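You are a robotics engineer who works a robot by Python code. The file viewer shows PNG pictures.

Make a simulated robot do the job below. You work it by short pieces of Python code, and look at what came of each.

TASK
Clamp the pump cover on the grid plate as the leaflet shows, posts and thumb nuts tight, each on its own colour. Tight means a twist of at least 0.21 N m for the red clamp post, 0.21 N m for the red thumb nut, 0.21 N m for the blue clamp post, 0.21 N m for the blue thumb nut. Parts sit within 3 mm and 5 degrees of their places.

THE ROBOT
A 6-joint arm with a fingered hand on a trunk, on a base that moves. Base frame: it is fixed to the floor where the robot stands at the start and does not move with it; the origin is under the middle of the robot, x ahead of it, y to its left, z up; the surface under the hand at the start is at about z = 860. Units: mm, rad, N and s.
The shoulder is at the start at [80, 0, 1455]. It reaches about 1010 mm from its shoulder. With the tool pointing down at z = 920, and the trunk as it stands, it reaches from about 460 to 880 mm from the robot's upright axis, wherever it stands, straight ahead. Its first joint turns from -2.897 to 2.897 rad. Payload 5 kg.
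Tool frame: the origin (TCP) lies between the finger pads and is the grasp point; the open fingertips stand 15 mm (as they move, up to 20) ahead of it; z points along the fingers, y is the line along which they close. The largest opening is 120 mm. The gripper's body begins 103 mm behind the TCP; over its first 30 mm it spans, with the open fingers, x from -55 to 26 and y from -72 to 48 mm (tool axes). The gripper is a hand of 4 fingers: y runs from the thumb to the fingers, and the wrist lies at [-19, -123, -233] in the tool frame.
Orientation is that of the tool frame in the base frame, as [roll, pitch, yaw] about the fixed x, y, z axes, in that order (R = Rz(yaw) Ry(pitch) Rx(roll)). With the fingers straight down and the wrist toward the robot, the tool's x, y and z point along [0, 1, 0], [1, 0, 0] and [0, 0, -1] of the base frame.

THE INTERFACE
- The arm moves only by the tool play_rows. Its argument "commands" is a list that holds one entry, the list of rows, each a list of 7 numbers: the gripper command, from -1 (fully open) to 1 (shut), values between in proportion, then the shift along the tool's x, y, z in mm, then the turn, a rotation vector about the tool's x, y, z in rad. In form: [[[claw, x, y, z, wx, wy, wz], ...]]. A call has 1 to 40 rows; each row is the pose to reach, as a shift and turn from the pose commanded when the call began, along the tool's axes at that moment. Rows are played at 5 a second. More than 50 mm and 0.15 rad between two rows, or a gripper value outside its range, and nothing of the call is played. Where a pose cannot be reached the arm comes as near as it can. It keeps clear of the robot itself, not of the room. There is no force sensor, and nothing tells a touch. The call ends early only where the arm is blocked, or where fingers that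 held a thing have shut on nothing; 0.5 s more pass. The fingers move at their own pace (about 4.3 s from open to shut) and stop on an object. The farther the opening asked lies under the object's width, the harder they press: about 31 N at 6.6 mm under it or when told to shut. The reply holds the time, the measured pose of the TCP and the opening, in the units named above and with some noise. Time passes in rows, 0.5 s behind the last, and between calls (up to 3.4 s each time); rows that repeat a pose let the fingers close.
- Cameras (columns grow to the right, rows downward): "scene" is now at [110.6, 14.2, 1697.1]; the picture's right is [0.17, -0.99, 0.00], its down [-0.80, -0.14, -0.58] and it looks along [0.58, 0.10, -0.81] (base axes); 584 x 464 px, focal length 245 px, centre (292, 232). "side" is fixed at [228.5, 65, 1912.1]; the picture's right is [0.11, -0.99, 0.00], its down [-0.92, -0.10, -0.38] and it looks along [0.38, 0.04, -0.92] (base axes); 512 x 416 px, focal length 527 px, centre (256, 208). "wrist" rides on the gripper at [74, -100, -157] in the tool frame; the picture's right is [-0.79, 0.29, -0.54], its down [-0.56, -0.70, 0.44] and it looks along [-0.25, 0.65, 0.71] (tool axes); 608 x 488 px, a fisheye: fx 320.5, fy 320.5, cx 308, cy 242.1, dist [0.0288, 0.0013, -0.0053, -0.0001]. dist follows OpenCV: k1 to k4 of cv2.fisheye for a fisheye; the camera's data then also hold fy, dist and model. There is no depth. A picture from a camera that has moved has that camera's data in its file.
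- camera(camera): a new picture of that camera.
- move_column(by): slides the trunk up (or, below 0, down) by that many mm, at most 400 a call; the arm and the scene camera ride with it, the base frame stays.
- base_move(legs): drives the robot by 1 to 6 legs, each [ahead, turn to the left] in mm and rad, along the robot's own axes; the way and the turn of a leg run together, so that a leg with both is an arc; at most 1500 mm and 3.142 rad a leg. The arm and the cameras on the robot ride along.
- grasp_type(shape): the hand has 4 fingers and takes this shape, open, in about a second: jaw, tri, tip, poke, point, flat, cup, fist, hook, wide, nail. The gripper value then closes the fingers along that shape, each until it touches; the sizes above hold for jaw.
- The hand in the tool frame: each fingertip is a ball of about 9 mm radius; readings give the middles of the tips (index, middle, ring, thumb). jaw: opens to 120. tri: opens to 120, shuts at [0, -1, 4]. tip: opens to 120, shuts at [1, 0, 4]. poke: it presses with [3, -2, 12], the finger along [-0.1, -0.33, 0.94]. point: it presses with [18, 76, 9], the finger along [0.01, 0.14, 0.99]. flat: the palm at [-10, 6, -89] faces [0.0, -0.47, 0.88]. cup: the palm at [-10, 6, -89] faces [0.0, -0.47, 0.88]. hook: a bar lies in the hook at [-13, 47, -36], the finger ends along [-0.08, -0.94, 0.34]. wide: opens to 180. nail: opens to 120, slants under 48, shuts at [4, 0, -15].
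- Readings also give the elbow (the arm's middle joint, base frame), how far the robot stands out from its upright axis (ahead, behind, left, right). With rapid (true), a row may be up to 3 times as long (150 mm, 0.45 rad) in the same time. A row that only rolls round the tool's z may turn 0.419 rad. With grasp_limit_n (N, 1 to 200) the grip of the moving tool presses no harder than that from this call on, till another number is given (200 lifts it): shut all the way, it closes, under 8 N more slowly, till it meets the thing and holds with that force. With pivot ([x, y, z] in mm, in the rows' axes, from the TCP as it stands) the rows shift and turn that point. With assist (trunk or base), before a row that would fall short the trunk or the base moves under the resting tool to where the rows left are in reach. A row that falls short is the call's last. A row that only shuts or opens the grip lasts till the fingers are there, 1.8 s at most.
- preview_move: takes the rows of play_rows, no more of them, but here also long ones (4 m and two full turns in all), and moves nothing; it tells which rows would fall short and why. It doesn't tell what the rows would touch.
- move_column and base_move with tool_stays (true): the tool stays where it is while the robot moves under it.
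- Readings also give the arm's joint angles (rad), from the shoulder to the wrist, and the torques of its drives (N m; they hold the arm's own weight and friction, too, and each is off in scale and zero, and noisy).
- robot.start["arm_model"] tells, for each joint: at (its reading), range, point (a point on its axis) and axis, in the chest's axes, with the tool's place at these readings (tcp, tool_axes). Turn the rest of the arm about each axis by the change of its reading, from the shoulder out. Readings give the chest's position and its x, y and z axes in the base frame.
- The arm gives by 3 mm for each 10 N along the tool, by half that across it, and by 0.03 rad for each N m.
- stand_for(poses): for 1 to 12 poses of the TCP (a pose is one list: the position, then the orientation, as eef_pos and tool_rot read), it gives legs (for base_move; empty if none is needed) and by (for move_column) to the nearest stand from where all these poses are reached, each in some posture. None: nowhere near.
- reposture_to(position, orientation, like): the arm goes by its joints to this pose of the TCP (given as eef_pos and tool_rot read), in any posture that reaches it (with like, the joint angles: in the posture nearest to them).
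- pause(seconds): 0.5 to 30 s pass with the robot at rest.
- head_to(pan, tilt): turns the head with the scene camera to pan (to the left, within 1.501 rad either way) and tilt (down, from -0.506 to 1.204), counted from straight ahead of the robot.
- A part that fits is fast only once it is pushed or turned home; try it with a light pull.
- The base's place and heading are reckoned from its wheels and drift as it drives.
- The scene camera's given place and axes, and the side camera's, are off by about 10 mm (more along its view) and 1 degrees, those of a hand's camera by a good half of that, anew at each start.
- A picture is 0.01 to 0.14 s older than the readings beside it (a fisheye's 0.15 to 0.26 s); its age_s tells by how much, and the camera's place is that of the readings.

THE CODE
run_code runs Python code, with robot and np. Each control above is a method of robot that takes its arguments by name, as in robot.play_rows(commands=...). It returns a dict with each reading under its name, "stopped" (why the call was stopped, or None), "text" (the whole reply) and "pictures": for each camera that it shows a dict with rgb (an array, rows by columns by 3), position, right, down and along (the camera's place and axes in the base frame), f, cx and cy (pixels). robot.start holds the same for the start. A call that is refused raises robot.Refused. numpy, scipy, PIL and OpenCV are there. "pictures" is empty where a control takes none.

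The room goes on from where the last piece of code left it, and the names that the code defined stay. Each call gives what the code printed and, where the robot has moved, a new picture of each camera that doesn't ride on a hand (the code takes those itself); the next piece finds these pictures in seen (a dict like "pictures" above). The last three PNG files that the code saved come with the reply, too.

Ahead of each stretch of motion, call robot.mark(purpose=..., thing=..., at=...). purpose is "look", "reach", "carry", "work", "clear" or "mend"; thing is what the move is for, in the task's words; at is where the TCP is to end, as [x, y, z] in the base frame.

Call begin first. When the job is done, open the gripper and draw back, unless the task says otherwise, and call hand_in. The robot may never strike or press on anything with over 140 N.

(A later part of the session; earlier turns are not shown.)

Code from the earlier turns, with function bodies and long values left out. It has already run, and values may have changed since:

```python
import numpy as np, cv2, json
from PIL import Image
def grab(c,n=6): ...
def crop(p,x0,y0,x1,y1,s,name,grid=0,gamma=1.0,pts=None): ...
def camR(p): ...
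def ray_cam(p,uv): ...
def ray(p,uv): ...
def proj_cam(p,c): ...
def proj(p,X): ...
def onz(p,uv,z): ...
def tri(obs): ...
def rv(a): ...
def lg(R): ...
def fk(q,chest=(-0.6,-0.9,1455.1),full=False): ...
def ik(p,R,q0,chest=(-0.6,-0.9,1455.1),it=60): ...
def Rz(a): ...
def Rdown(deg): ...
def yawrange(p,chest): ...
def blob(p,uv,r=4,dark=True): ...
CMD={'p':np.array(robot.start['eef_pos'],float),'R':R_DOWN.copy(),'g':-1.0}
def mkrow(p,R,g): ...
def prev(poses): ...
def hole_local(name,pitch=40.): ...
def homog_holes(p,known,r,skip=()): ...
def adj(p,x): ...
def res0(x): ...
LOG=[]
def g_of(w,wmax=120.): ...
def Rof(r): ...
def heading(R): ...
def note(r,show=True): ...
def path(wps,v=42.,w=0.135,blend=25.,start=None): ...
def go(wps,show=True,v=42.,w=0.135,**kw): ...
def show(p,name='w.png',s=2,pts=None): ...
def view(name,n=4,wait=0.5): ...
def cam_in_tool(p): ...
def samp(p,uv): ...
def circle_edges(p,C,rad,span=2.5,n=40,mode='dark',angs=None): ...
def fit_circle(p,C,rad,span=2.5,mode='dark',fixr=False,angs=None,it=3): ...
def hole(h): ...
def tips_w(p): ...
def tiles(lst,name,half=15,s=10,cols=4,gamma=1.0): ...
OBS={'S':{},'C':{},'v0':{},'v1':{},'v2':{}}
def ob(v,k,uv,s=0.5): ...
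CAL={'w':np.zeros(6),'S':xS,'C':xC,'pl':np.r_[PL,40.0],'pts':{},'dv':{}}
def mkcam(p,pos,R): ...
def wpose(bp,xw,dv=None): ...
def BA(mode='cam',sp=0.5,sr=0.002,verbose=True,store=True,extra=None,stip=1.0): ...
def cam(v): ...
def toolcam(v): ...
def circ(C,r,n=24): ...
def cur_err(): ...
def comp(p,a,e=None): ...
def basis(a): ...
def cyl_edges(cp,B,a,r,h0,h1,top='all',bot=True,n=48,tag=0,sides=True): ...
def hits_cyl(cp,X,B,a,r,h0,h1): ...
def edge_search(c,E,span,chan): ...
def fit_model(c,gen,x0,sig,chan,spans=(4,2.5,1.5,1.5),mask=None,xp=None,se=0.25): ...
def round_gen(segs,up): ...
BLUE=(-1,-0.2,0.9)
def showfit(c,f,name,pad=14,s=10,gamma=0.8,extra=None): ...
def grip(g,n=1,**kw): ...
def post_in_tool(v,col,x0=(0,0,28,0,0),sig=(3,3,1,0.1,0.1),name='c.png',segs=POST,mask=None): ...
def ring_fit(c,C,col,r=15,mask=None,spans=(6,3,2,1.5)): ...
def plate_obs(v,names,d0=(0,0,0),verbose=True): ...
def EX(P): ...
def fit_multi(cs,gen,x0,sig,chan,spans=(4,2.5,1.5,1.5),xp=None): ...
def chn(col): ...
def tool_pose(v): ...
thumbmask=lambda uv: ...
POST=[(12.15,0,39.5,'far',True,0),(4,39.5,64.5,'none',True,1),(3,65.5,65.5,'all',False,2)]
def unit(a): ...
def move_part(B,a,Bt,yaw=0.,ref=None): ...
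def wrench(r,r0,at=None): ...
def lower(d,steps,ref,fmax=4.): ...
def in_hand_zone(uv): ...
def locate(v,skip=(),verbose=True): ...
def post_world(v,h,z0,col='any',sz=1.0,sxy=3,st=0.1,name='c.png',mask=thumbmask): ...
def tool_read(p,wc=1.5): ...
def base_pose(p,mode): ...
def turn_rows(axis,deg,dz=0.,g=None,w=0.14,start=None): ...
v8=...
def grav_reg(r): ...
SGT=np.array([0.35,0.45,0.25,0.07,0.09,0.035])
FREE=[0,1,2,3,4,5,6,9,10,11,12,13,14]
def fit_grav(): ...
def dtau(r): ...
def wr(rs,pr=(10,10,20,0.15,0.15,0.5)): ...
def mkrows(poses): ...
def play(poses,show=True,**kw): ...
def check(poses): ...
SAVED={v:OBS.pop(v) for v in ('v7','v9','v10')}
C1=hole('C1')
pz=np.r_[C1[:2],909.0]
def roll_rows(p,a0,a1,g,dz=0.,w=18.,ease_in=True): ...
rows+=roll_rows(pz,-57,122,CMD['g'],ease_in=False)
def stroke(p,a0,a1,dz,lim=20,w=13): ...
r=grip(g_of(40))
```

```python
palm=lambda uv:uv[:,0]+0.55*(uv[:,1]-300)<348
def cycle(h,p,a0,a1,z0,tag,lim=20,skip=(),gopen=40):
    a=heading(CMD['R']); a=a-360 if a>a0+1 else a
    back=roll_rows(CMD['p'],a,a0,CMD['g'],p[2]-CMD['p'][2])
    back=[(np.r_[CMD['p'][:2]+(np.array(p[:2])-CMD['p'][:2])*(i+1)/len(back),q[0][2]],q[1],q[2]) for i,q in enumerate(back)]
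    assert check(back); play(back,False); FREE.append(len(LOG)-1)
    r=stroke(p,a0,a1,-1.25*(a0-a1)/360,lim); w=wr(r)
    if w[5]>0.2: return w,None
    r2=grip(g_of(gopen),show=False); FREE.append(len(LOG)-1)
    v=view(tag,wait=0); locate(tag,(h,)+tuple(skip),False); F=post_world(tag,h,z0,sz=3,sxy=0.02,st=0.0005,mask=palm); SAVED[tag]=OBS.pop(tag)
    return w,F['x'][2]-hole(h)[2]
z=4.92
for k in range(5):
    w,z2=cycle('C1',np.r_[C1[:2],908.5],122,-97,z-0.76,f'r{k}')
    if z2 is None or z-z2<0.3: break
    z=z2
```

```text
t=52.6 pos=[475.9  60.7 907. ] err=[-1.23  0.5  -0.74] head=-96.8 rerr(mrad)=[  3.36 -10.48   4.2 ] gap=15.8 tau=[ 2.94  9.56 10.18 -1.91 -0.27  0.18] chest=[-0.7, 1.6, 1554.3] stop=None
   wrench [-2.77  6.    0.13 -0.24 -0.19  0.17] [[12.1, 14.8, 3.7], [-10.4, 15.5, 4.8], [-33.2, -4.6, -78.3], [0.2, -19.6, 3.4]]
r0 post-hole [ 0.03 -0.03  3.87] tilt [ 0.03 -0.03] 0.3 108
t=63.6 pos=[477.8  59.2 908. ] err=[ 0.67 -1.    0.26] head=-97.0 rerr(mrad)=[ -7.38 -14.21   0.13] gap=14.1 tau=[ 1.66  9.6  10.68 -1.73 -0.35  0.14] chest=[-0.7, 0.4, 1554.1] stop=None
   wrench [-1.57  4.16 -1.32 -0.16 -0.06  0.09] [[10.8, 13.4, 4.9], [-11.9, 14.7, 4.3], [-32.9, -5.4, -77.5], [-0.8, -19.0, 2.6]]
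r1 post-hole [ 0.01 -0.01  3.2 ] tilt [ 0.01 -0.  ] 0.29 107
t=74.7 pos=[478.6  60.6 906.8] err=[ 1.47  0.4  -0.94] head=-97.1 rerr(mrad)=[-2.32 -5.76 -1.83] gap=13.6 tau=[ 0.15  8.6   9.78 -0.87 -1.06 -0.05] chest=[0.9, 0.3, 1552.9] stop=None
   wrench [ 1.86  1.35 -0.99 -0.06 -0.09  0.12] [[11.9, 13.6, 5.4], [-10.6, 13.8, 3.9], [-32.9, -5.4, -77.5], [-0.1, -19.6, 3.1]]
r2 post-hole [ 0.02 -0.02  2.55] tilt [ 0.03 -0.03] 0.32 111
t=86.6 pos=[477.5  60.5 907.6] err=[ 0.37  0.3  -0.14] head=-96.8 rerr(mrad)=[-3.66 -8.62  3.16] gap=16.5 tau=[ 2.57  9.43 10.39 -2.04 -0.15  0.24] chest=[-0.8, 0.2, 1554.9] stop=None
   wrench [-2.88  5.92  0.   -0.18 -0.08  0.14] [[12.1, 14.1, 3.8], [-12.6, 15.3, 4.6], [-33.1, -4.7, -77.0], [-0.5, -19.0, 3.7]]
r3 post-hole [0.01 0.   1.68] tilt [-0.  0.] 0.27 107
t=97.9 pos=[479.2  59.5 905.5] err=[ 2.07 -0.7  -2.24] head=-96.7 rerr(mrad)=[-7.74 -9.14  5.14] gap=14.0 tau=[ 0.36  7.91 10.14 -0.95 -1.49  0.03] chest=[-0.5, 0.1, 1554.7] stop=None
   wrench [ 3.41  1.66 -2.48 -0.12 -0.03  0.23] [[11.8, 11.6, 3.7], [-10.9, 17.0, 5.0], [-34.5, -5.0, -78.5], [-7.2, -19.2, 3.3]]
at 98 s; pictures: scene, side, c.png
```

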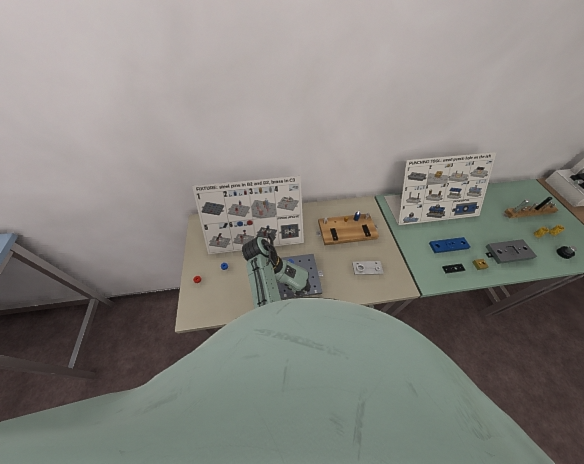

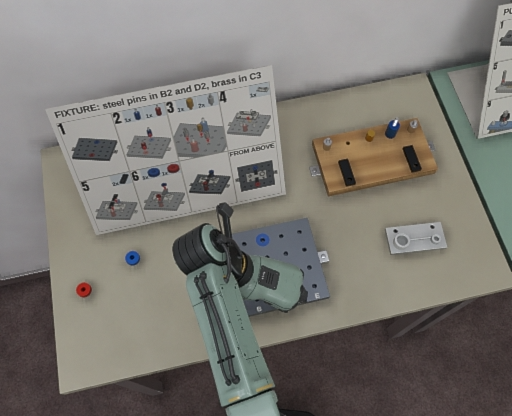

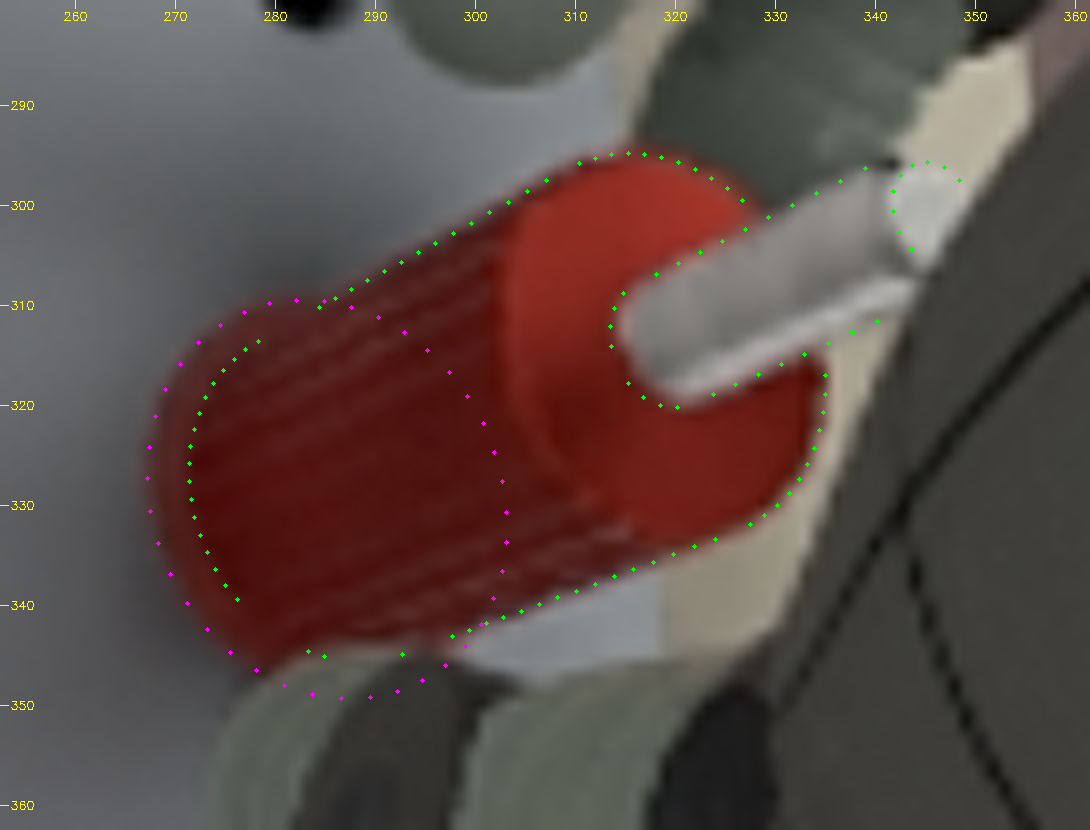

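```python
def hold(n=3,show=False):
    rs=[note(robot.pause(seconds=0.5),show) for i in range(n)]
    print('hold wrench',wr(rs),'dtau',np.mean([dtau(r) for r in rs],0),'each Mz',np.array([wr(r)[5] for r in rs]),rs[-1]['fingertips'],rs[-1]['finger_gap']); return rs
fit_grav(); rs=hold(4,True)
v=view('r4',wait=0); locate('r4',('C1',)); F=post_world('r4','C1',1,sz=3,sxy=0.02,st=0.0005,mask=lambda uv:palm(uv)&thumbmask(uv),name=None)
crop(v,240,230,400,400,7,'c.png',10,0.7)
for i in range(len(LOG)-25,len(LOG)): print(i,LOG[i]['g'].__round__(2),round(heading(LOG[i]['cmd_R'])),dtau(LOG[i]),wr(LOG[i]))
```

```text
grav rms [0.35 0.46 0.18 0.06 0.06 0.03] 28
t=98.4 pos=[478.8  59.8 905.6] err=[ 1.67 -0.4  -2.14] head=-96.6 rerr(mrad)=[-6.38 -6.29  7.15] gap=14.1 tau=[ 0.62  7.94 10.06 -1.1  -1.36  0.12] chest=[-0.5, 0.1, 1554.7] stop=None
t=98.9 pos=[478.7  59.8 905.6] err=[ 1.57 -0.4  -2.14] head=-96.6 rerr(mrad)=[-6.38 -6.29  7.15] gap=14.5 tau=[ 0.79  7.95 10.09 -1.02 -1.24  0.13] chest=[-0.6, 0.1, 1554.7] stop=None
t=99.4 pos=[478.7  59.8 905.6] err=[ 1.57 -0.4  -2.14] head=-96.6 rerr(mrad)=[-3.29 -5.65  6.17] gap=14.5 tau=[ 0.68  8.07 10.03 -1.08 -1.22  0.14] chest=[-0.5, 0.1, 1554.7] stop=None
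t=100.0 pos=[478.7  59.8 905.6] err=[ 1.57 -0.4  -2.14] head=-96.6 rerr(mrad)=[-3.29 -5.65  6.17] gap=14.5 tau=[ 0.79  8.21  9.81 -1.09 -1.31  0.19] chest=[-0.5, 0.1, 1554.7] stop=None
hold wrench [ 2.48  2.77 -1.67 -0.22 -0.02  0.29] dtau [ 1.41 -1.6  -0.18 -0.35 -0.99  0.19] each Mz [0.27 0.28 0.28 0.37] [[11.6, 13.3, 4.0], [-11.4, 15.9, 4.4], [-34.5, -5.0, -78.5], [-1.0, -19.2, 3.2]] 14.5
r4 dv [ 1.62 -0.23  0.46] [-0.29 -0.7   0.98] ['A1', 'A2', 'A3', 'A4', 'B2', 'B3', 'B4', 'C2', 'C3', 'C4', 'D2', 'D3', 'D4', 'E1', 'E2', 'E3', 'E4'] rms 0.19
r4 post-hole [ 0.01 -0.01  1.28] tilt [ 0.02 -0.02] 0.41 78
24 0.3 -67 [-0.06 -0.68 -0.35  0.01  0.03  0.03] [-0.15  0.3   1.23  0.03  0.06  0.  ]
25 0.3 -67 [-0.   -1.19  0.17 -0.05 -0.08 -0.  ] [ 0.93  0.48 -0.18 -0.05  0.13 -0.07]
26 0.3 -67 [ 0.24 -0.78  0.28  0.02  0.04 -0.04] [ 0.41  0.42 -0.14 -0.1   0.07 -0.12]
27 0.3 122 [ 0.06  0.4  -0.28 -0.05 -0.06  0.05] [-0.07  0.17  0.    0.01 -0.07  0.01]
28 0.3 122 [-0.14  0.07  0.16 -0.03  0.07  0.  ] [-0.22 -0.09 -0.03  0.05  0.01  0.  ]
29 1.0 -97 [ 1.18 -0.09  0.42 -0.71 -0.6   0.08] [ 1.02  2.47 -3.   -0.05 -0.03  0.07]
30 0.33 -97 [ 0.2   0.08  0.06  0.01  0.03 -0.04] [-0.14  0.16 -0.07 -0.05 -0.03 -0.03]
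31 0.33 122 [-0.69  0.46  0.04 -0.04  0.04  0.04] [-0.38 -0.59 -0.1   0.16 -0.06 -0.04]
32 1.0 -97 [ 3.63  0.   -0.01 -1.2   0.01  0.22] [-2.61  6.16  0.12 -0.24 -0.17  0.15]
33 0.33 -97 [-0.17  0.13 -0.18  0.01  0.04 -0.02] [-0.15 -0.14  0.32  0.05 -0.01 -0.02]
34 0.33 122 [-0.38  0.71 -0.28 -0.05  0.05  0.04] [-0.54 -0.34  0.24  0.09 -0.11 -0.02]
35 1.0 -97 [ 2.35  0.    0.5  -1.01 -0.06  0.18] [-1.4   4.31 -1.33 -0.15 -0.04  0.08]
36 0.33 -97 [ 0.09  0.12 -0.06  0.05  0.03  0.  ] [-0.18 -0.07  0.22 -0.02 -0.03  0.02]
37 0.33 122 [ 0.69  0.3  -0.03 -0.07 -0.05  0.07] [ 0.07  0.9  -0.5  -0.09 -0.02  0.09]
38 1.0 -97 [ 0.84 -1.03 -0.39 -0.16 -0.76 -0.01] [ 2.02  1.5  -1.   -0.06 -0.07  0.1 ]
39 0.33 -97 [ 0.14  0.26 -0.13  0.01  0.04 -0.05] [-0.31  0.13  0.2  -0.01 -0.06 -0.03]
40 0.33 122 [ 0.55 -0.5   0.21  0.08 -0.09 -0.04] [ 0.54  0.47 -0.46 -0.13  0.09  0.02]
41 1.0 -97 [ 3.26 -0.18  0.2  -1.32  0.14  0.28] [-2.72  6.07 -0.   -0.17 -0.06  0.13]
42 0.33 -97 [ 0.05  0.19  0.01  0.03  0.   -0.03] [-0.07 -0.06 -0.12 -0.02 -0.03 -0.02]
43 0.33 122 [-0.35  0.51 -0.16 -0.08 -0.03  0.01] [-0.28 -0.11  0.01  0.09 -0.08 -0.06]
44 1.0 -97 [ 1.05 -1.76 -0.04 -0.23 -1.2   0.07] [ 3.57  1.8  -2.48 -0.11 -0.02  0.21]
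45 1.0 -97 [ 1.31 -1.7  -0.12 -0.38 -1.07  0.16] [ 2.83  2.37 -1.93 -0.09 -0.    0.27]
46 1.0 -97 [ 1.48 -1.68 -0.09 -0.3  -0.95  0.17] [ 2.41  2.34 -1.44 -0.14 -0.01  0.28]
47 1.0 -97 [ 1.37 -1.57 -0.16 -0.36 -0.93  0.18] [ 2.32  2.36 -1.43 -0.1  -0.01  0.28]
48 1.0 -97 [ 1.48 -1.43 -0.38 -0.37 -1.02  0.23] [ 2.29  2.44 -1.25 -0.07 -0.04  0.37]
at 100 s; pictures: scene, side, c.png
```

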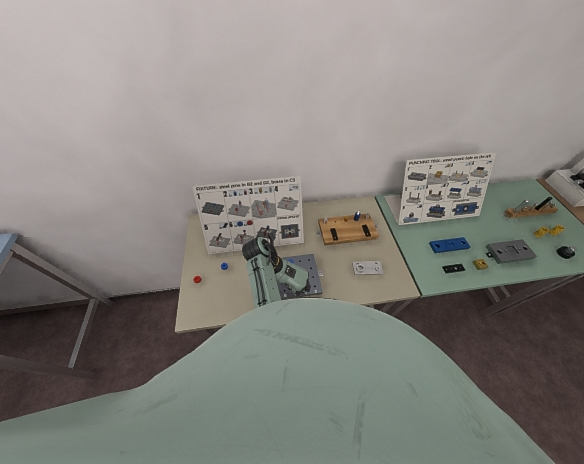

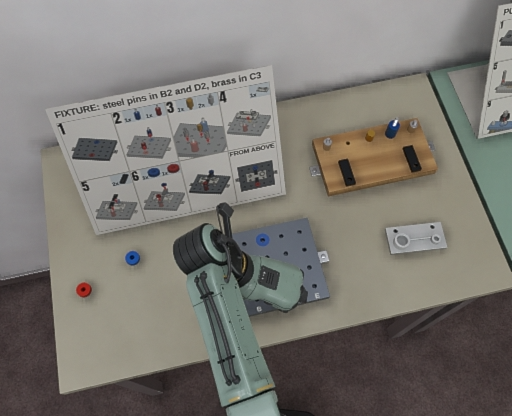

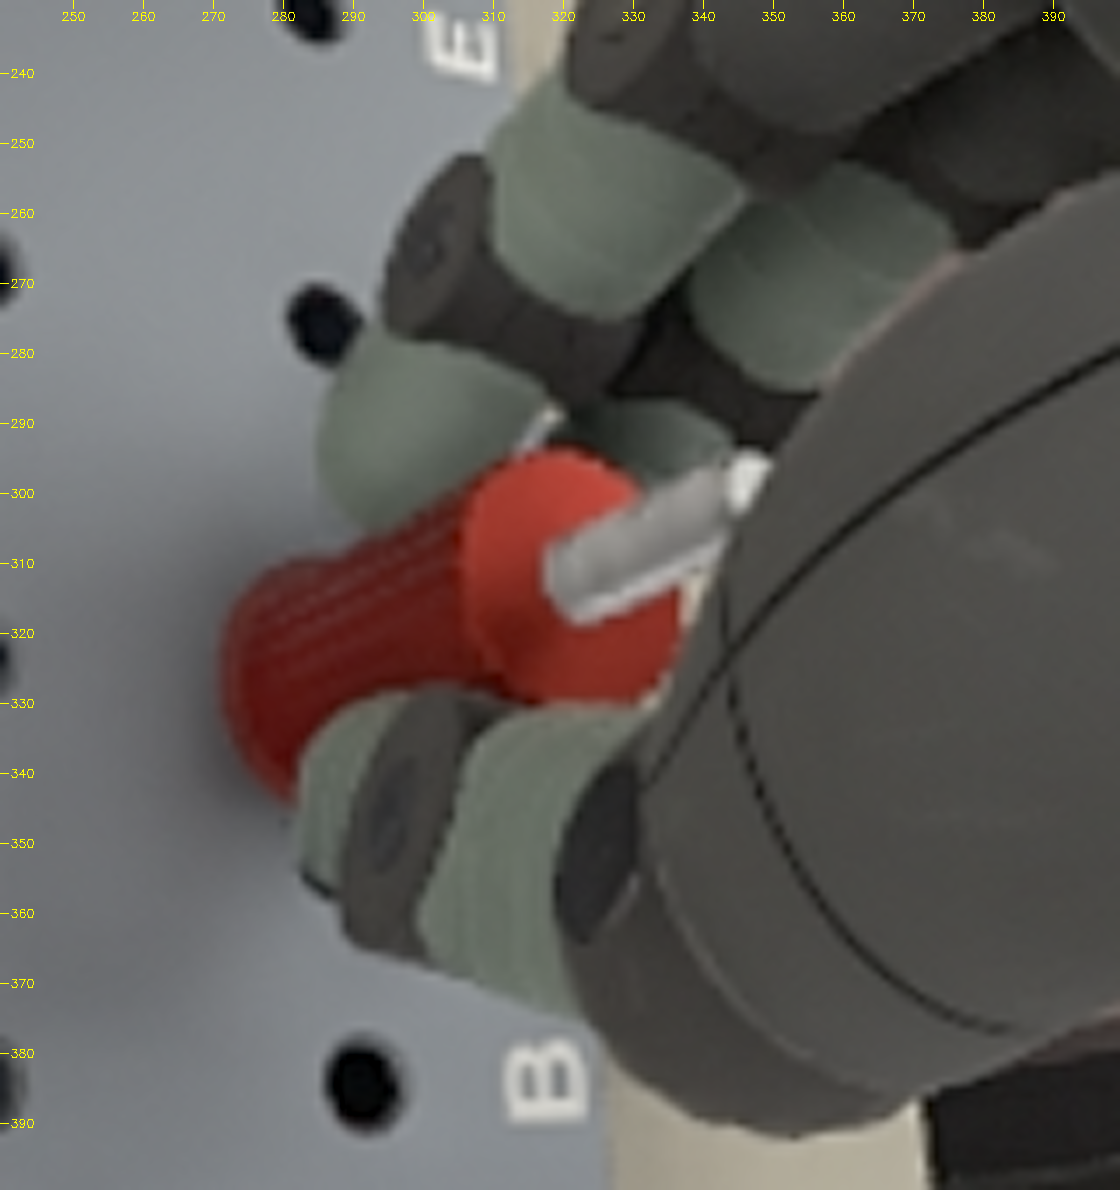

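```python
def mz_sd(p,a,ch):
    q=yawrange(p,ch)[1]
    for b in np.linspace(0,a,12): q,ok=ik(np.array(p,float),Rdown(b),q,ch)
    _,_,J,_,_=fk(q,ch,True); J=J.copy(); J[:3]/=1000; A=np.vstack([J.T/SGT[:,None],np.diag(1/np.array([10,10,20,.2,.2,.5]))]); return np.sqrt(np.linalg.inv(A.T@A)[5,5])
print({a:round(float(mz_sd((477,60,908),a,(0,0,1555))),3) for a in (-97,-70,-40,-20,0,30,60,90,120)})
r=grip(g_of(38)); FREE.append(len(LOG)-1)
pz=np.r_[C1[:2],907.7]
r=play(roll_rows(pz,-97,-40,CMD['g'])); FREE.append(len(LOG)-1)
v=view('r5'); FREE.append(len(LOG)-1); locate('r5',('C1',)); F=post_world('r5','C1',1,sz=3,sxy=0.02,st=0.0005,mask=palm,name=None)
r=grip(1.0,grasp_limit_n=200); print(wr(r),r['fingertips'])
a=-40
for k in range(3):
    r=play(roll_rows(pz,a,a-15,1.0,w=5)); a-=15; print(wr(r),r['fingertips']); rs=hold(1)
    if wr([r]+rs)[5]>0.38: break
v=view('r6',wait=0); crop(v,240,230,400,400,7,'c.png',10,0.7)
```

```text
{-97: 0.096, -70: 0.098, -40: 0.098, -20: 0.1, 0: 0.103, 30: 0.099, 60: 0.097, 90: 0.095, 120: 0.089}
t=101.5 pos=[476.3  59.  907.5] err=[-0.83 -1.2  -0.24] head=-96.9 rerr(mrad)=[ 0.47 -1.06  1.17] gap=37.6 tau=[-0.79  9.66 10.16 -0.71 -0.27 -0.06] chest=[-1.1, -0.3, 1554.7] stop=None
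t=103.2 pos=[476.2  59.2 907.7] err=[-0.93 -1.    0.  ] head=-39.7 rerr(mrad)=[ 1.15 -0.19  5.34] gap=37.6 tau=[-1.31  5.78 11.33 -0.66  0.96  0.  ] chest=[-1.1, -0.4, 1554.7] stop=None
t=103.7 pos=[476.3  59.2 907.7] err=[-0.83 -1.    0.  ] head=-39.8 rerr(mrad)=[0.38 0.45 4.34] gap=37.6 tau=[-0.77  4.77 11.55 -0.65  0.92 -0.02] chest=[-1.1, -0.4, 1554.7] stop=None
r5 dv [0.54 0.15 0.33] [-0.29  0.54 -0.89] ['A1', 'A2', 'A3', 'B1', 'B2', 'C2', 'C3', 'C4', 'D3', 'D4', 'E3', 'E4'] rms 0.16
r5 post-hole [0.04 0.01 1.33] tilt [0.05 0.01] 0.24 113
t=105.6 pos=[476.2  60.6 905.6] err=[-0.93  0.4  -2.1 ] head=-39.9 rerr(mrad)=[ 1.15 -1.74  2.33] gap=15.1 tau=[ 0.47  4.86 11.88 -0.96  0.72 -0.13] chest=[-1.0, -0.1, 1554.7] stop=None
[ 0.73  2.11 -0.86 -0.14  0.03 -0.12] [[10.6, 14.6, 5.0], [-12.7, 14.8, 3.5], [-33.6, -7.2, -71.7], [0.6, -19.5, 3.2]]
t=107.0 pos=[476.4  60.9 906.3] err=[-0.73  0.7  -1.4 ] head=-54.9 rerr(mrad)=[-0.73 -1.73  2.13] gap=12.4 tau=[ 0.41  4.43 10.8  -1.3  -0.11 -0.02] chest=[-0.1, 1.4, 1554.4] stop=None
[ 1.79  2.96 -0.11 -0.03  0.1   0.08] [[12.9, 13.0, 4.1], [-12.7, 14.8, 3.5], [-32.7, -5.0, -77.2], [-3.3, -18.6, 3.1]]
hold wrench [ 2.97  3.83 -0.77 -0.19 -0.08  0.07] dtau [ 2.19 -2.57 -0.51 -0.4  -1.15 -0.09] each Mz [0.07] [[11.0, 13.2, 5.3], [-12.9, 15.1, 3.4], [-32.7, -5.0, -77.2], [-4.2, -17.8, 3.1]] 12.2
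t=108.8 pos=[477.2  60.8 905.7] err=[ 0.07  0.6  -2.  ] head=-69.0 rerr(mrad)=[-2.31 -4.07 17.93] gap=12.2 tau=[ 2.84  4.69  9.49 -1.58 -1.58  0.03] chest=[1.1, 1.4, 1554.5] stop=None
[ 3.36  6.09 -0.31 -0.18 -0.23  0.41] [[11.2, 13.3, 4.7], [-13.5, 14.6, 3.4], [-32.7, -5.0, -77.2], [-6.2, -18.2, 3.0]]
hold wrench [ 3.28  5.8  -0.26 -0.18 -0.16  0.34] dtau [ 3.25 -3.16 -1.19 -0.71 -1.7   0.06] each Mz [0.34] [[11.2, 13.3, 4.7], [-13.5, 14.6, 3.4], [-32.7, -5.0, -77.2], [-6.2, -19.0, 3.1]] 11.6
at 109 s; pictures: scene, side, c.png
```

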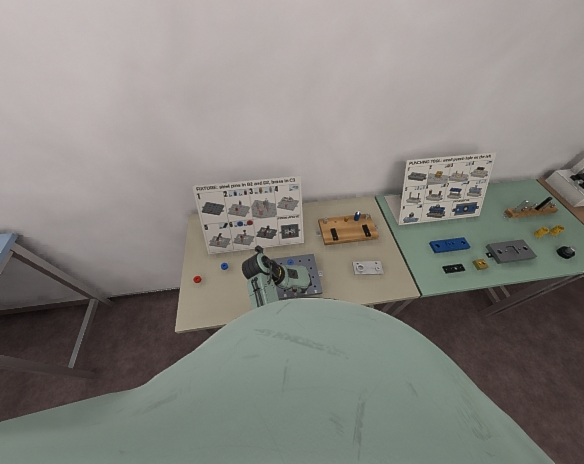

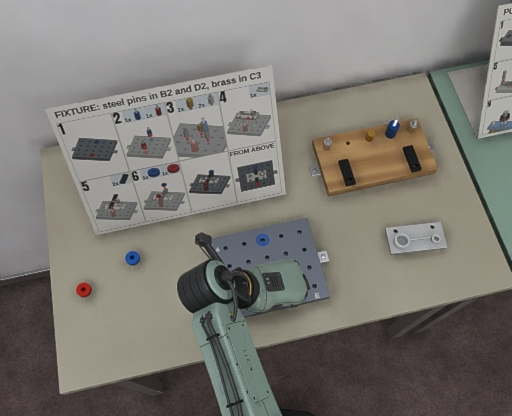

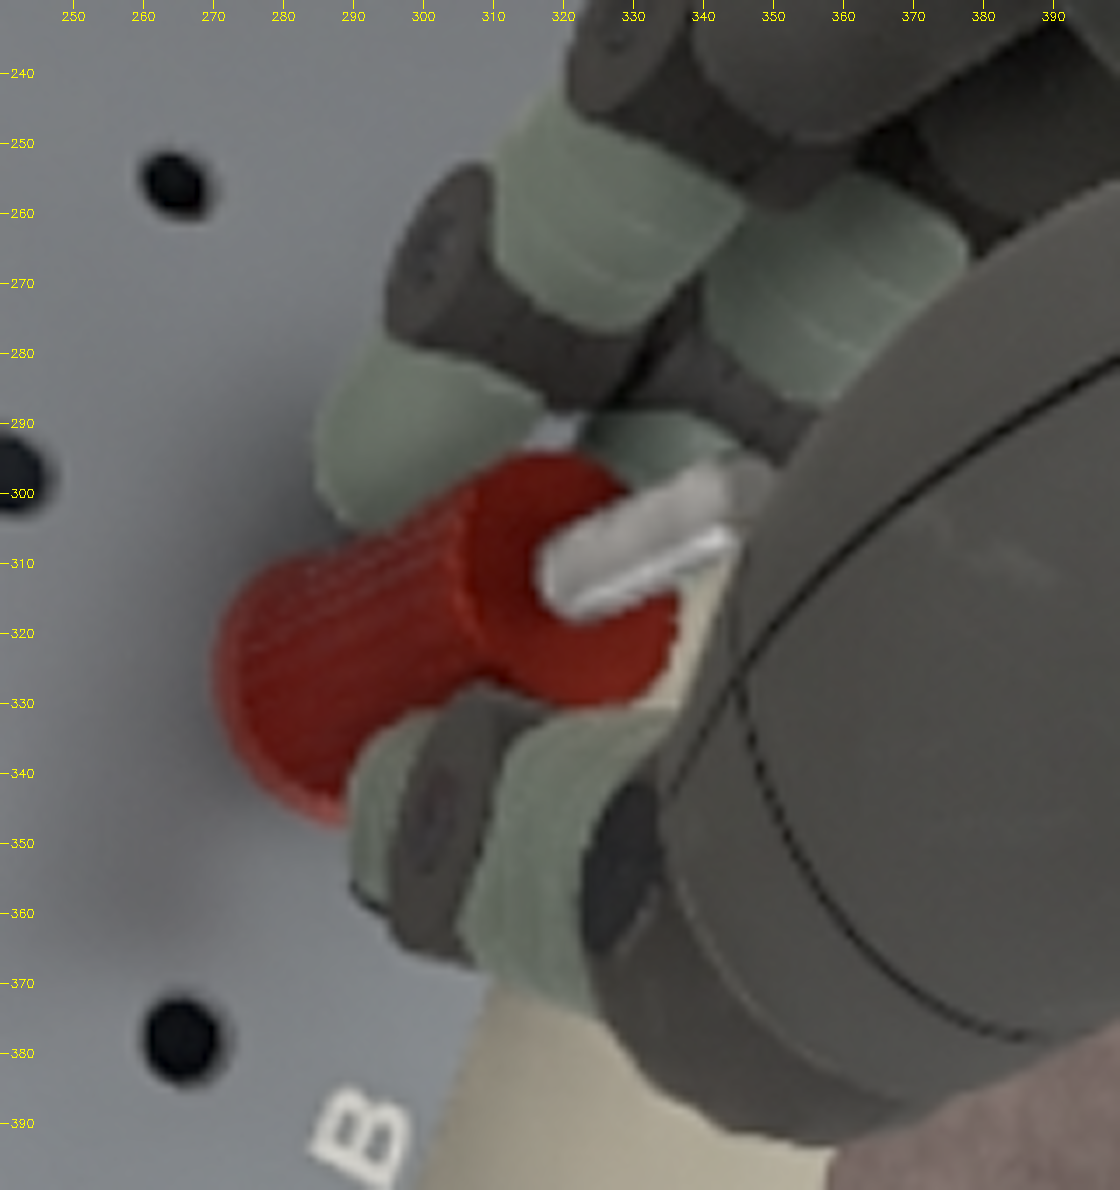

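```python
r=play(roll_rows(pz,-70,-78,1.0,w=5)); print(wr(r),r['fingertips']); rs=hold(1,True)
v=view('r7',wait=0)
robot.mark(purpose='clear',thing='red clamp post',at=[float(pz[0]),float(pz[1]),990])
r=grip(g_of(46)); FREE.append(len(LOG)-1); print(wr(r))
v=view('r8',wait=0)
def unroll(v,C,r,z0,z1,a0=None,span=75,n=40):
    c=cam(v); d=c['position']-C; am=np.degrees(np.arctan2(d[1],d[0])) if a0 is None else a0
    A=np.radians(np.arange(am-span,am+span,0.5)); Z=np.linspace(z0,z1,n)
    X=np.array([[C+[r*np.cos(a),r*np.sin(a),z] for a in A] for z in Z]); uv=proj(c,X.reshape(-1,3)).reshape(n,-1,2)
    return samp(c,uv),np.degrees(A)
T=[]
for t in ('r3','r4','r5','r6','r7','r8'):
    locate(t,('C1',),False); SAVED[t]=OBS.pop(t); im,A=unroll(t,hole('C1'),12,30,6,55); T.append(np.clip(im*2,0,255))
Image.fromarray(cv2.resize(np.vstack(T).astype(np.uint8),None,fx=4,fy=4)).save('a.png')
F=post_world('r8','C1',1,sz=3,sxy=0.02,st=0.0005,mask=palm,name='c.png')
```

```text
t=110.4 pos=[476.9  60.3 905.8] err=[-0.23  0.1  -1.9 ] head=-76.7 rerr(mrad)=[-0.46 -5.23 23.56] gap=12.0 tau=[ 1.34  5.56  9.42 -0.97 -1.61  0.21] chest=[0.7, -0.1, 1553.1] stop=None
[ 4.    2.91 -0.21 -0.1  -0.14  0.61] [[9.3, 13.4, 3.8], [-12.2, 15.5, 3.5], [-32.7, -5.0, -77.2], [-4.6, -18.9, 3.0]]
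t=110.9 pos=[476.8  60.3 905.8] err=[-0.33  0.1  -1.9 ] head=-76.5 rerr(mrad)=[-1.43 -5.45 25.55] gap=12.0 tau=[ 1.08  5.36  9.46 -0.96 -1.54  0.22] chest=[0.5, -0.2, 1553.1] stop=None
hold wrench [ 4.05  2.71 -0.08 -0.08 -0.08  0.58] dtau [ 1.77 -2.82 -1.19 -0.13 -1.66  0.26] each Mz [0.58] [[9.3, 13.4, 3.8], [-12.2, 15.5, 3.5], [-32.7, -5.0, -77.2], [-4.6, -18.9, 3.0]] 12.0
t=112.8 pos=[476.4  59.8 906.8] err=[-0.73 -0.4  -0.9 ] head=-78.0 rerr(mrad)=[-2.89 -3.68  0.56] gap=45.9 tau=[-0.44  7.86 10.6  -0.77  0.14 -0.07] chest=[-0.1, -0.3, 1554.2] stop=None
[-0.05  0.31  0.48 -0.06  0.01 -0.05]
r8 post-hole [ 0.02 -0.01  1.04] tilt [ 0.02 -0.01] 0.26 111
at 113 s; pictures: scene, side, a.png, c.png
```

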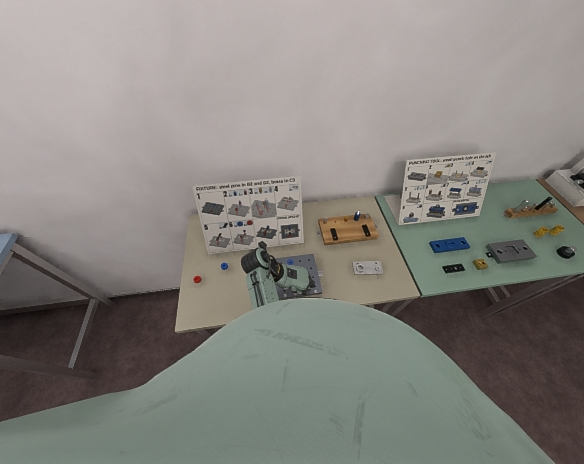

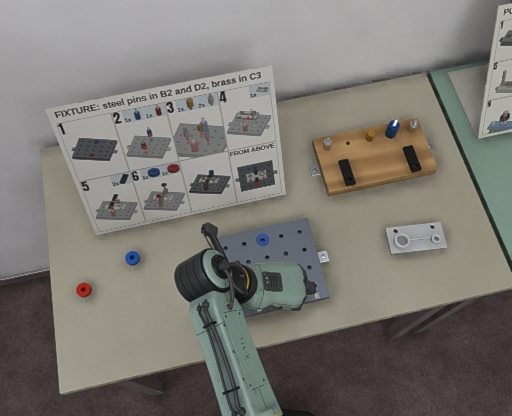

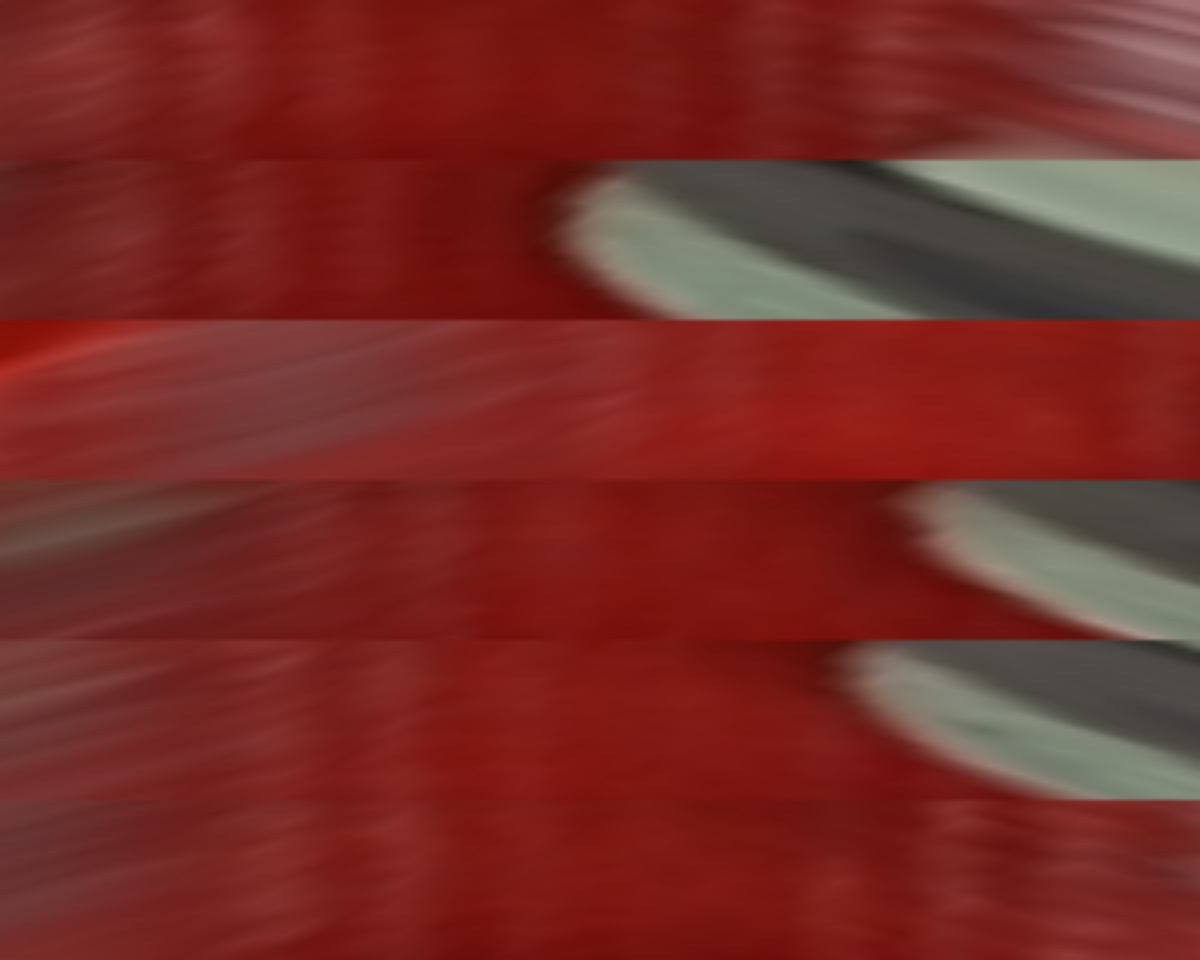

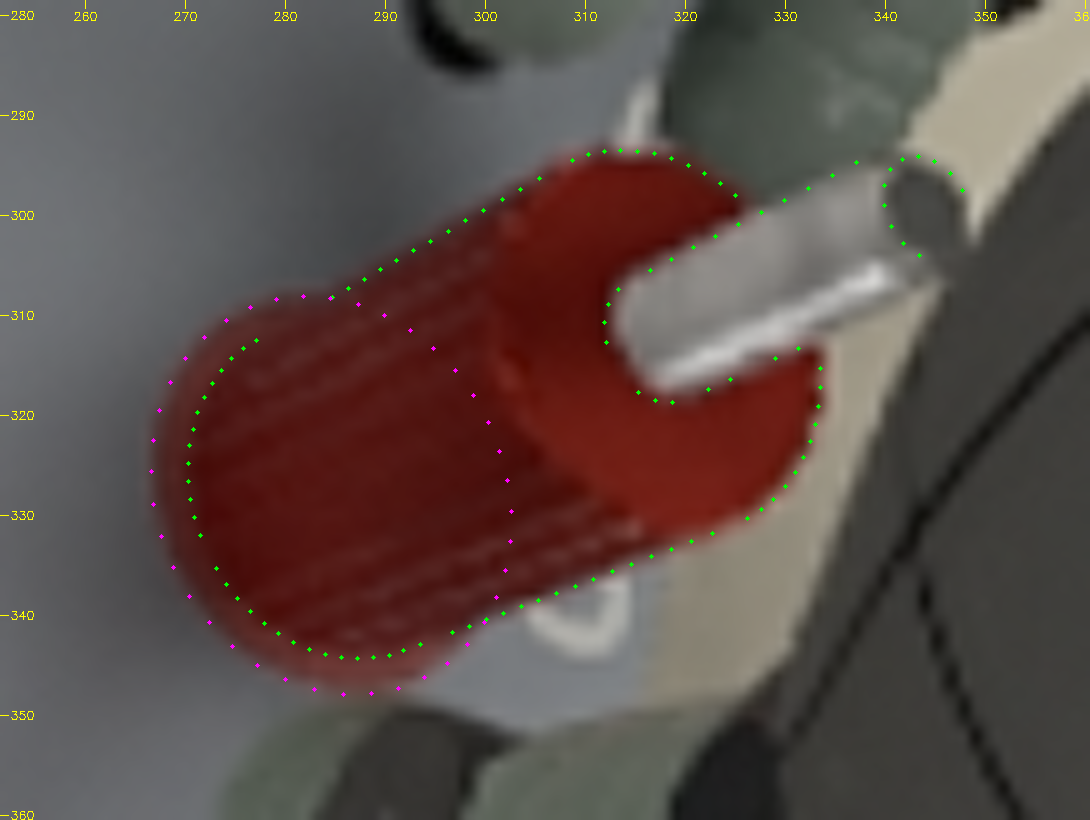

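```python
for t in ('v12','v14'): pass
for t in ('r5','r8'): OBS[t]=SAVED[t]
D=BA('mix',extra=EX,sp=0.6,verbose=False); P=CAL['pts']; fit_grav()
p1,p2=P['pin1.top'],P['pin2.top']; print(p1,p2,np.linalg.norm(p2-p1))
BPOS=p1+(p2-p1)*0.75; print(BPOS,P['bpost.tip'])
r=go([(np.r_[CMD['p'][:2],972],None,None,28)],show=False)
robot.mark(purpose='reach',thing='blue clamp post',at=[float(BPOS[0]),float(BPOS[1]),910])
r=go([((730,-90,990),-15,g_of(46))]); FREE.append(len(LOG)-1)
r=note(robot.move_column(by=-165,tool_stays=True)); FREE.append(len(LOG)-1)
r=go([((BPOS[0]-12,BPOS[1]+6,985),7,None),((BPOS[0],BPOS[1],972),8,None,20)])
v=view('b1'); FREE.append(len(LOG)-1)
c=cam('b1'); show(v,pts=proj(c,np.array(list(P.values()))))
F=fit_multi([(c,None,0.3)],round_gen(POST,1),np.r_[BPOS[:2],P['rackNL'][2]+0.5,0,0],[5,5,0.05,1e-4,1e-4],chn(BLUE),spans=(6,4,2,1.5))[0]; print(F['x'],F['med'],F['n']); showfit(c,F,'c.png',pad=50)
```

```text
mix cost 66.0 w [ 1.24 -8.57 -3.22] [-10.04  -5.81  -3.43] sd [0.37 0.34 0.44] [1.18 1.29 1.2 ] plate [533.88  79.32 877.87] 18.5 39.99 sd [0.21 0.21 0.52]
grav rms [0.35 0.45 0.17 0.05 0.06 0.03] 32
[822.54 -24.4  907.37] [ 885.86 -214.61  907.39] 200.46845309241098
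[ 870.03 -167.06  907.38] [ 868.35 -166.1   950.32]
t=116.6 pos=[731.4 -89.9 990.6] err=[1.4 0.1 0.6] head=-15.1 rerr(mrad)=[ 0.75  6.63 -2.  ] gap=45.6 tau=[-1.04 15.88 12.19  0.28  1.72  0.  ] chest=[-0.3, -0.2, 1554.2] stop=None
t=119.7 pos=[731.6 -89.9 990.1] err=[1.6 0.1 0.1] head=-15.1 rerr(mrad)=[ 0.49  5.66 -2.  ] gap=45.6 tau=[-0.4  16.93 11.03  0.39  1.78 -0.04] chest=[0.6, -0.4, 1392.4] stop=None
t=121.5 pos=[ 872.5 -167.4  973.2] err=[ 2.47 -0.34  1.2 ] head=7.9 rerr(mrad)=[ 1.21  5.82 -1.42] gap=45.6 tau=[-0.52 24.28 11.83  0.87  1.41 -0.01] chest=[0.5, -0.4, 1392.4] stop=None
t=122.0 pos=[ 872.5 -167.3  972.8] err=[ 2.47 -0.24  0.8 ] head=7.8 rerr(mrad)=[ 1.49  3.83 -3.42] gap=45.6 tau=[-0.82 23.81 12.2   1.01  1.43 -0.06] chest=[0.6, -0.5, 1392.4] stop=None
[ 870.29 -166.28  883.59    0.     -0.  ] 0.1341755064272822 127
at 122 s; pictures: scene, side, w.png, c.png
```

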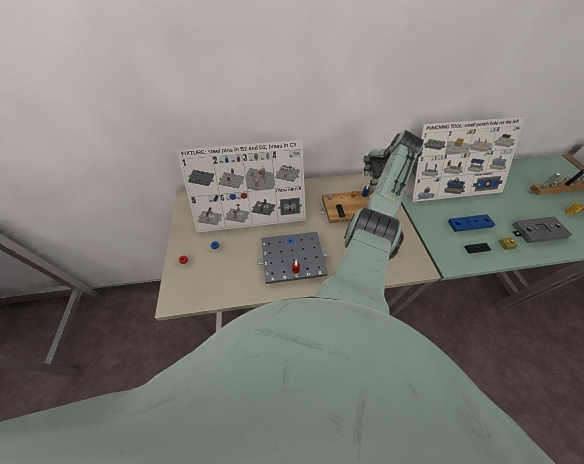

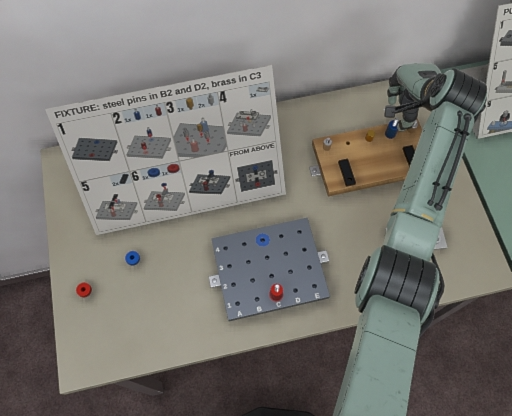

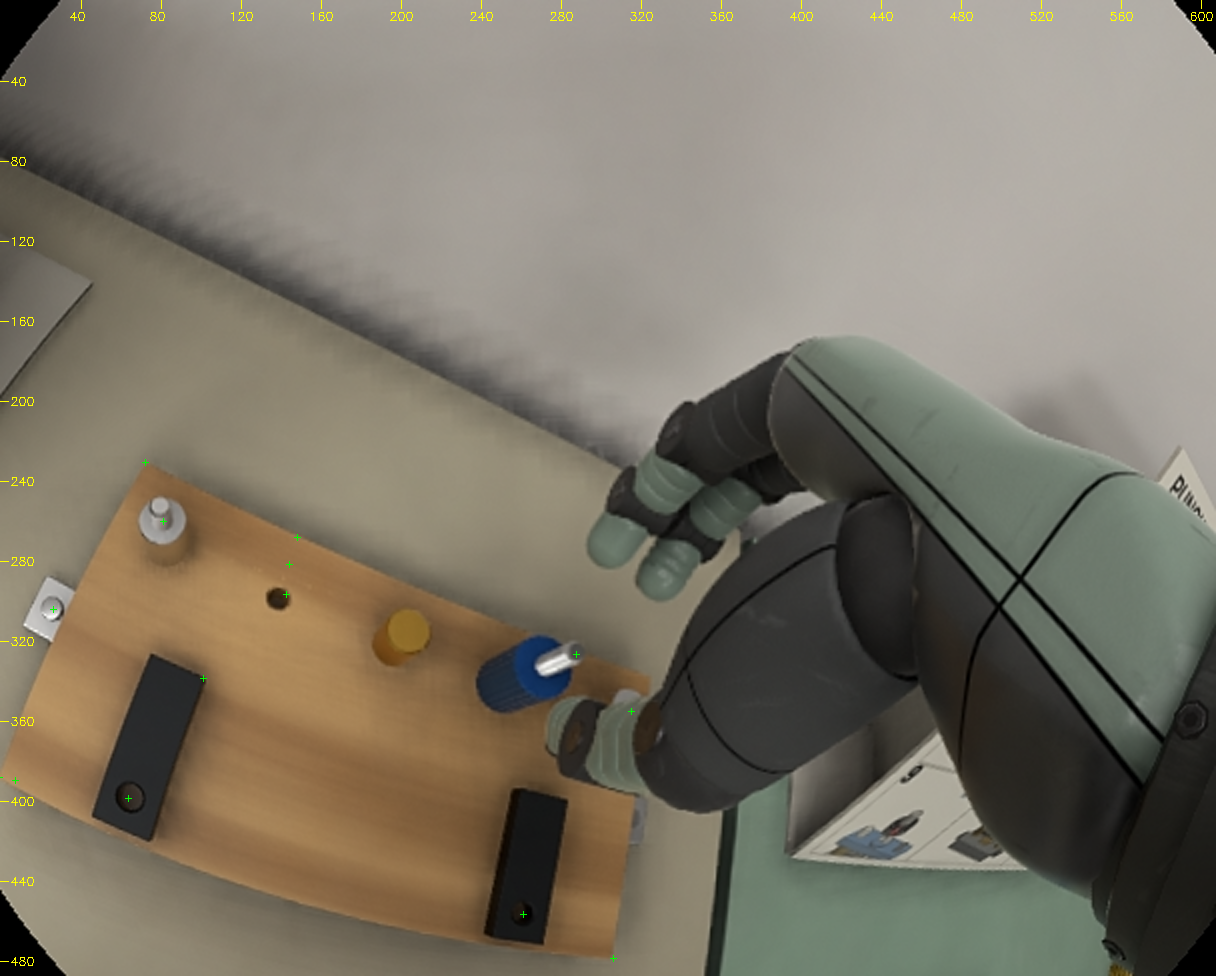

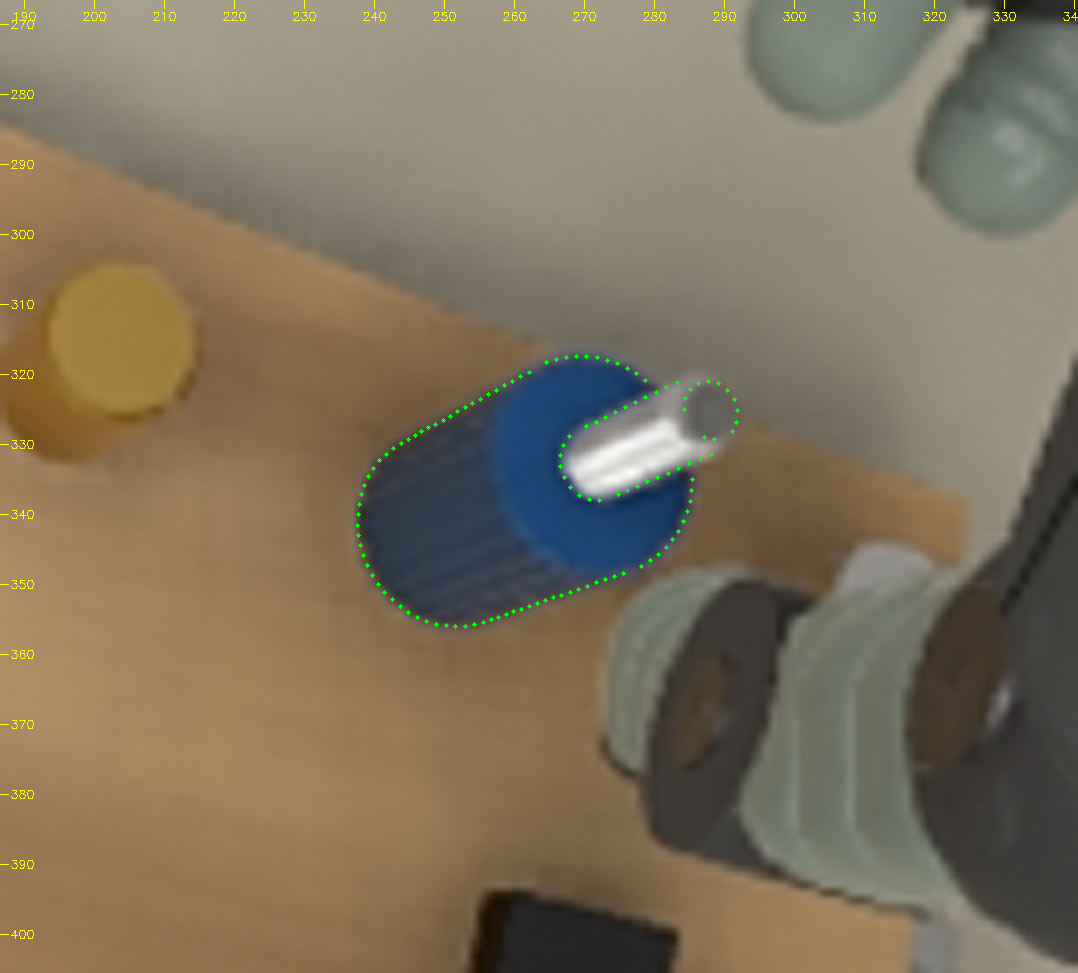

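```python
tp,tR=tool_pose('b1'); e=tp-CMD['p']; print(e)
BP_=F['x'][:3].copy()
r=go([(np.r_[BP_[:2]-e[:2]*0.7-[0.4,0],910],8,g_of(36),25)]); FREE.append(len(LOG)-1)
r=grip(1.0,grasp_limit_n=12); print(r['fingertips'],wr(r))
v=view('b2'); print(LOG[-1]['fingertips'])
fb=post_in_tool('b2',BLUE,(0,0,26.5,0,0),(3,3,0.5,.1,.1),'c.png',POST,lambda uv:thumbmask(uv)&palm(uv))
```

```text
[ 1.51 -0.49  0.67]
t=123.2 pos=[ 870.6 -166.8  910.8] err=[ 1.76 -0.87  0.8 ] head=7.8 rerr(mrad)=[ 1.49  3.83 -3.42] gap=33.8 tau=[-0.51 23.6  11.74  0.89  1.25  0.01] chest=[0.6, -0.5, 1392.4] stop=None
t=124.9 pos=[ 870.3 -166.8  910.3] err=[ 1.46 -0.87  0.3 ] head=7.8 rerr(mrad)=[ 1.49  3.83 -3.42] gap=18.1 tau=[-0.61 24.6  11.61  0.96  1.36 -0.08] chest=[0.6, -0.4, 1392.4] stop=None
[[12.3, 16.0, 5.7], [-10.8, 16.9, 4.2], [-32.6, -8.5, -70.5], [0.6, -20.3, 3.2]] [ 0.16  0.05  0.08 -0.06  0.01 -0.08]
t=125.4 pos=[ 870.2 -167.   910.5] err=[ 1.36 -1.07  0.5 ] head=7.8 rerr(mrad)=[ 1.49  3.83 -3.42] gap=16.0 tau=[-0.56 23.9  11.59  1.01  1.37 -0.03] chest=[0.5, -0.5, 1392.4] stop=None
[[12.3, 16.0, 5.7], [-12.3, 15.4, 4.5], [-32.2, -7.0, -76.6], [0.0, -19.0, 2.6]]
b2 in tool [-0.1   1.44 26.67] tilt deg [-0.01 -0.09] sd [0.11 0.18 0.3 ] [0.13 0.15] 0.15 0.0 86
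at 125 s; pictures: scene, side, c.png
```

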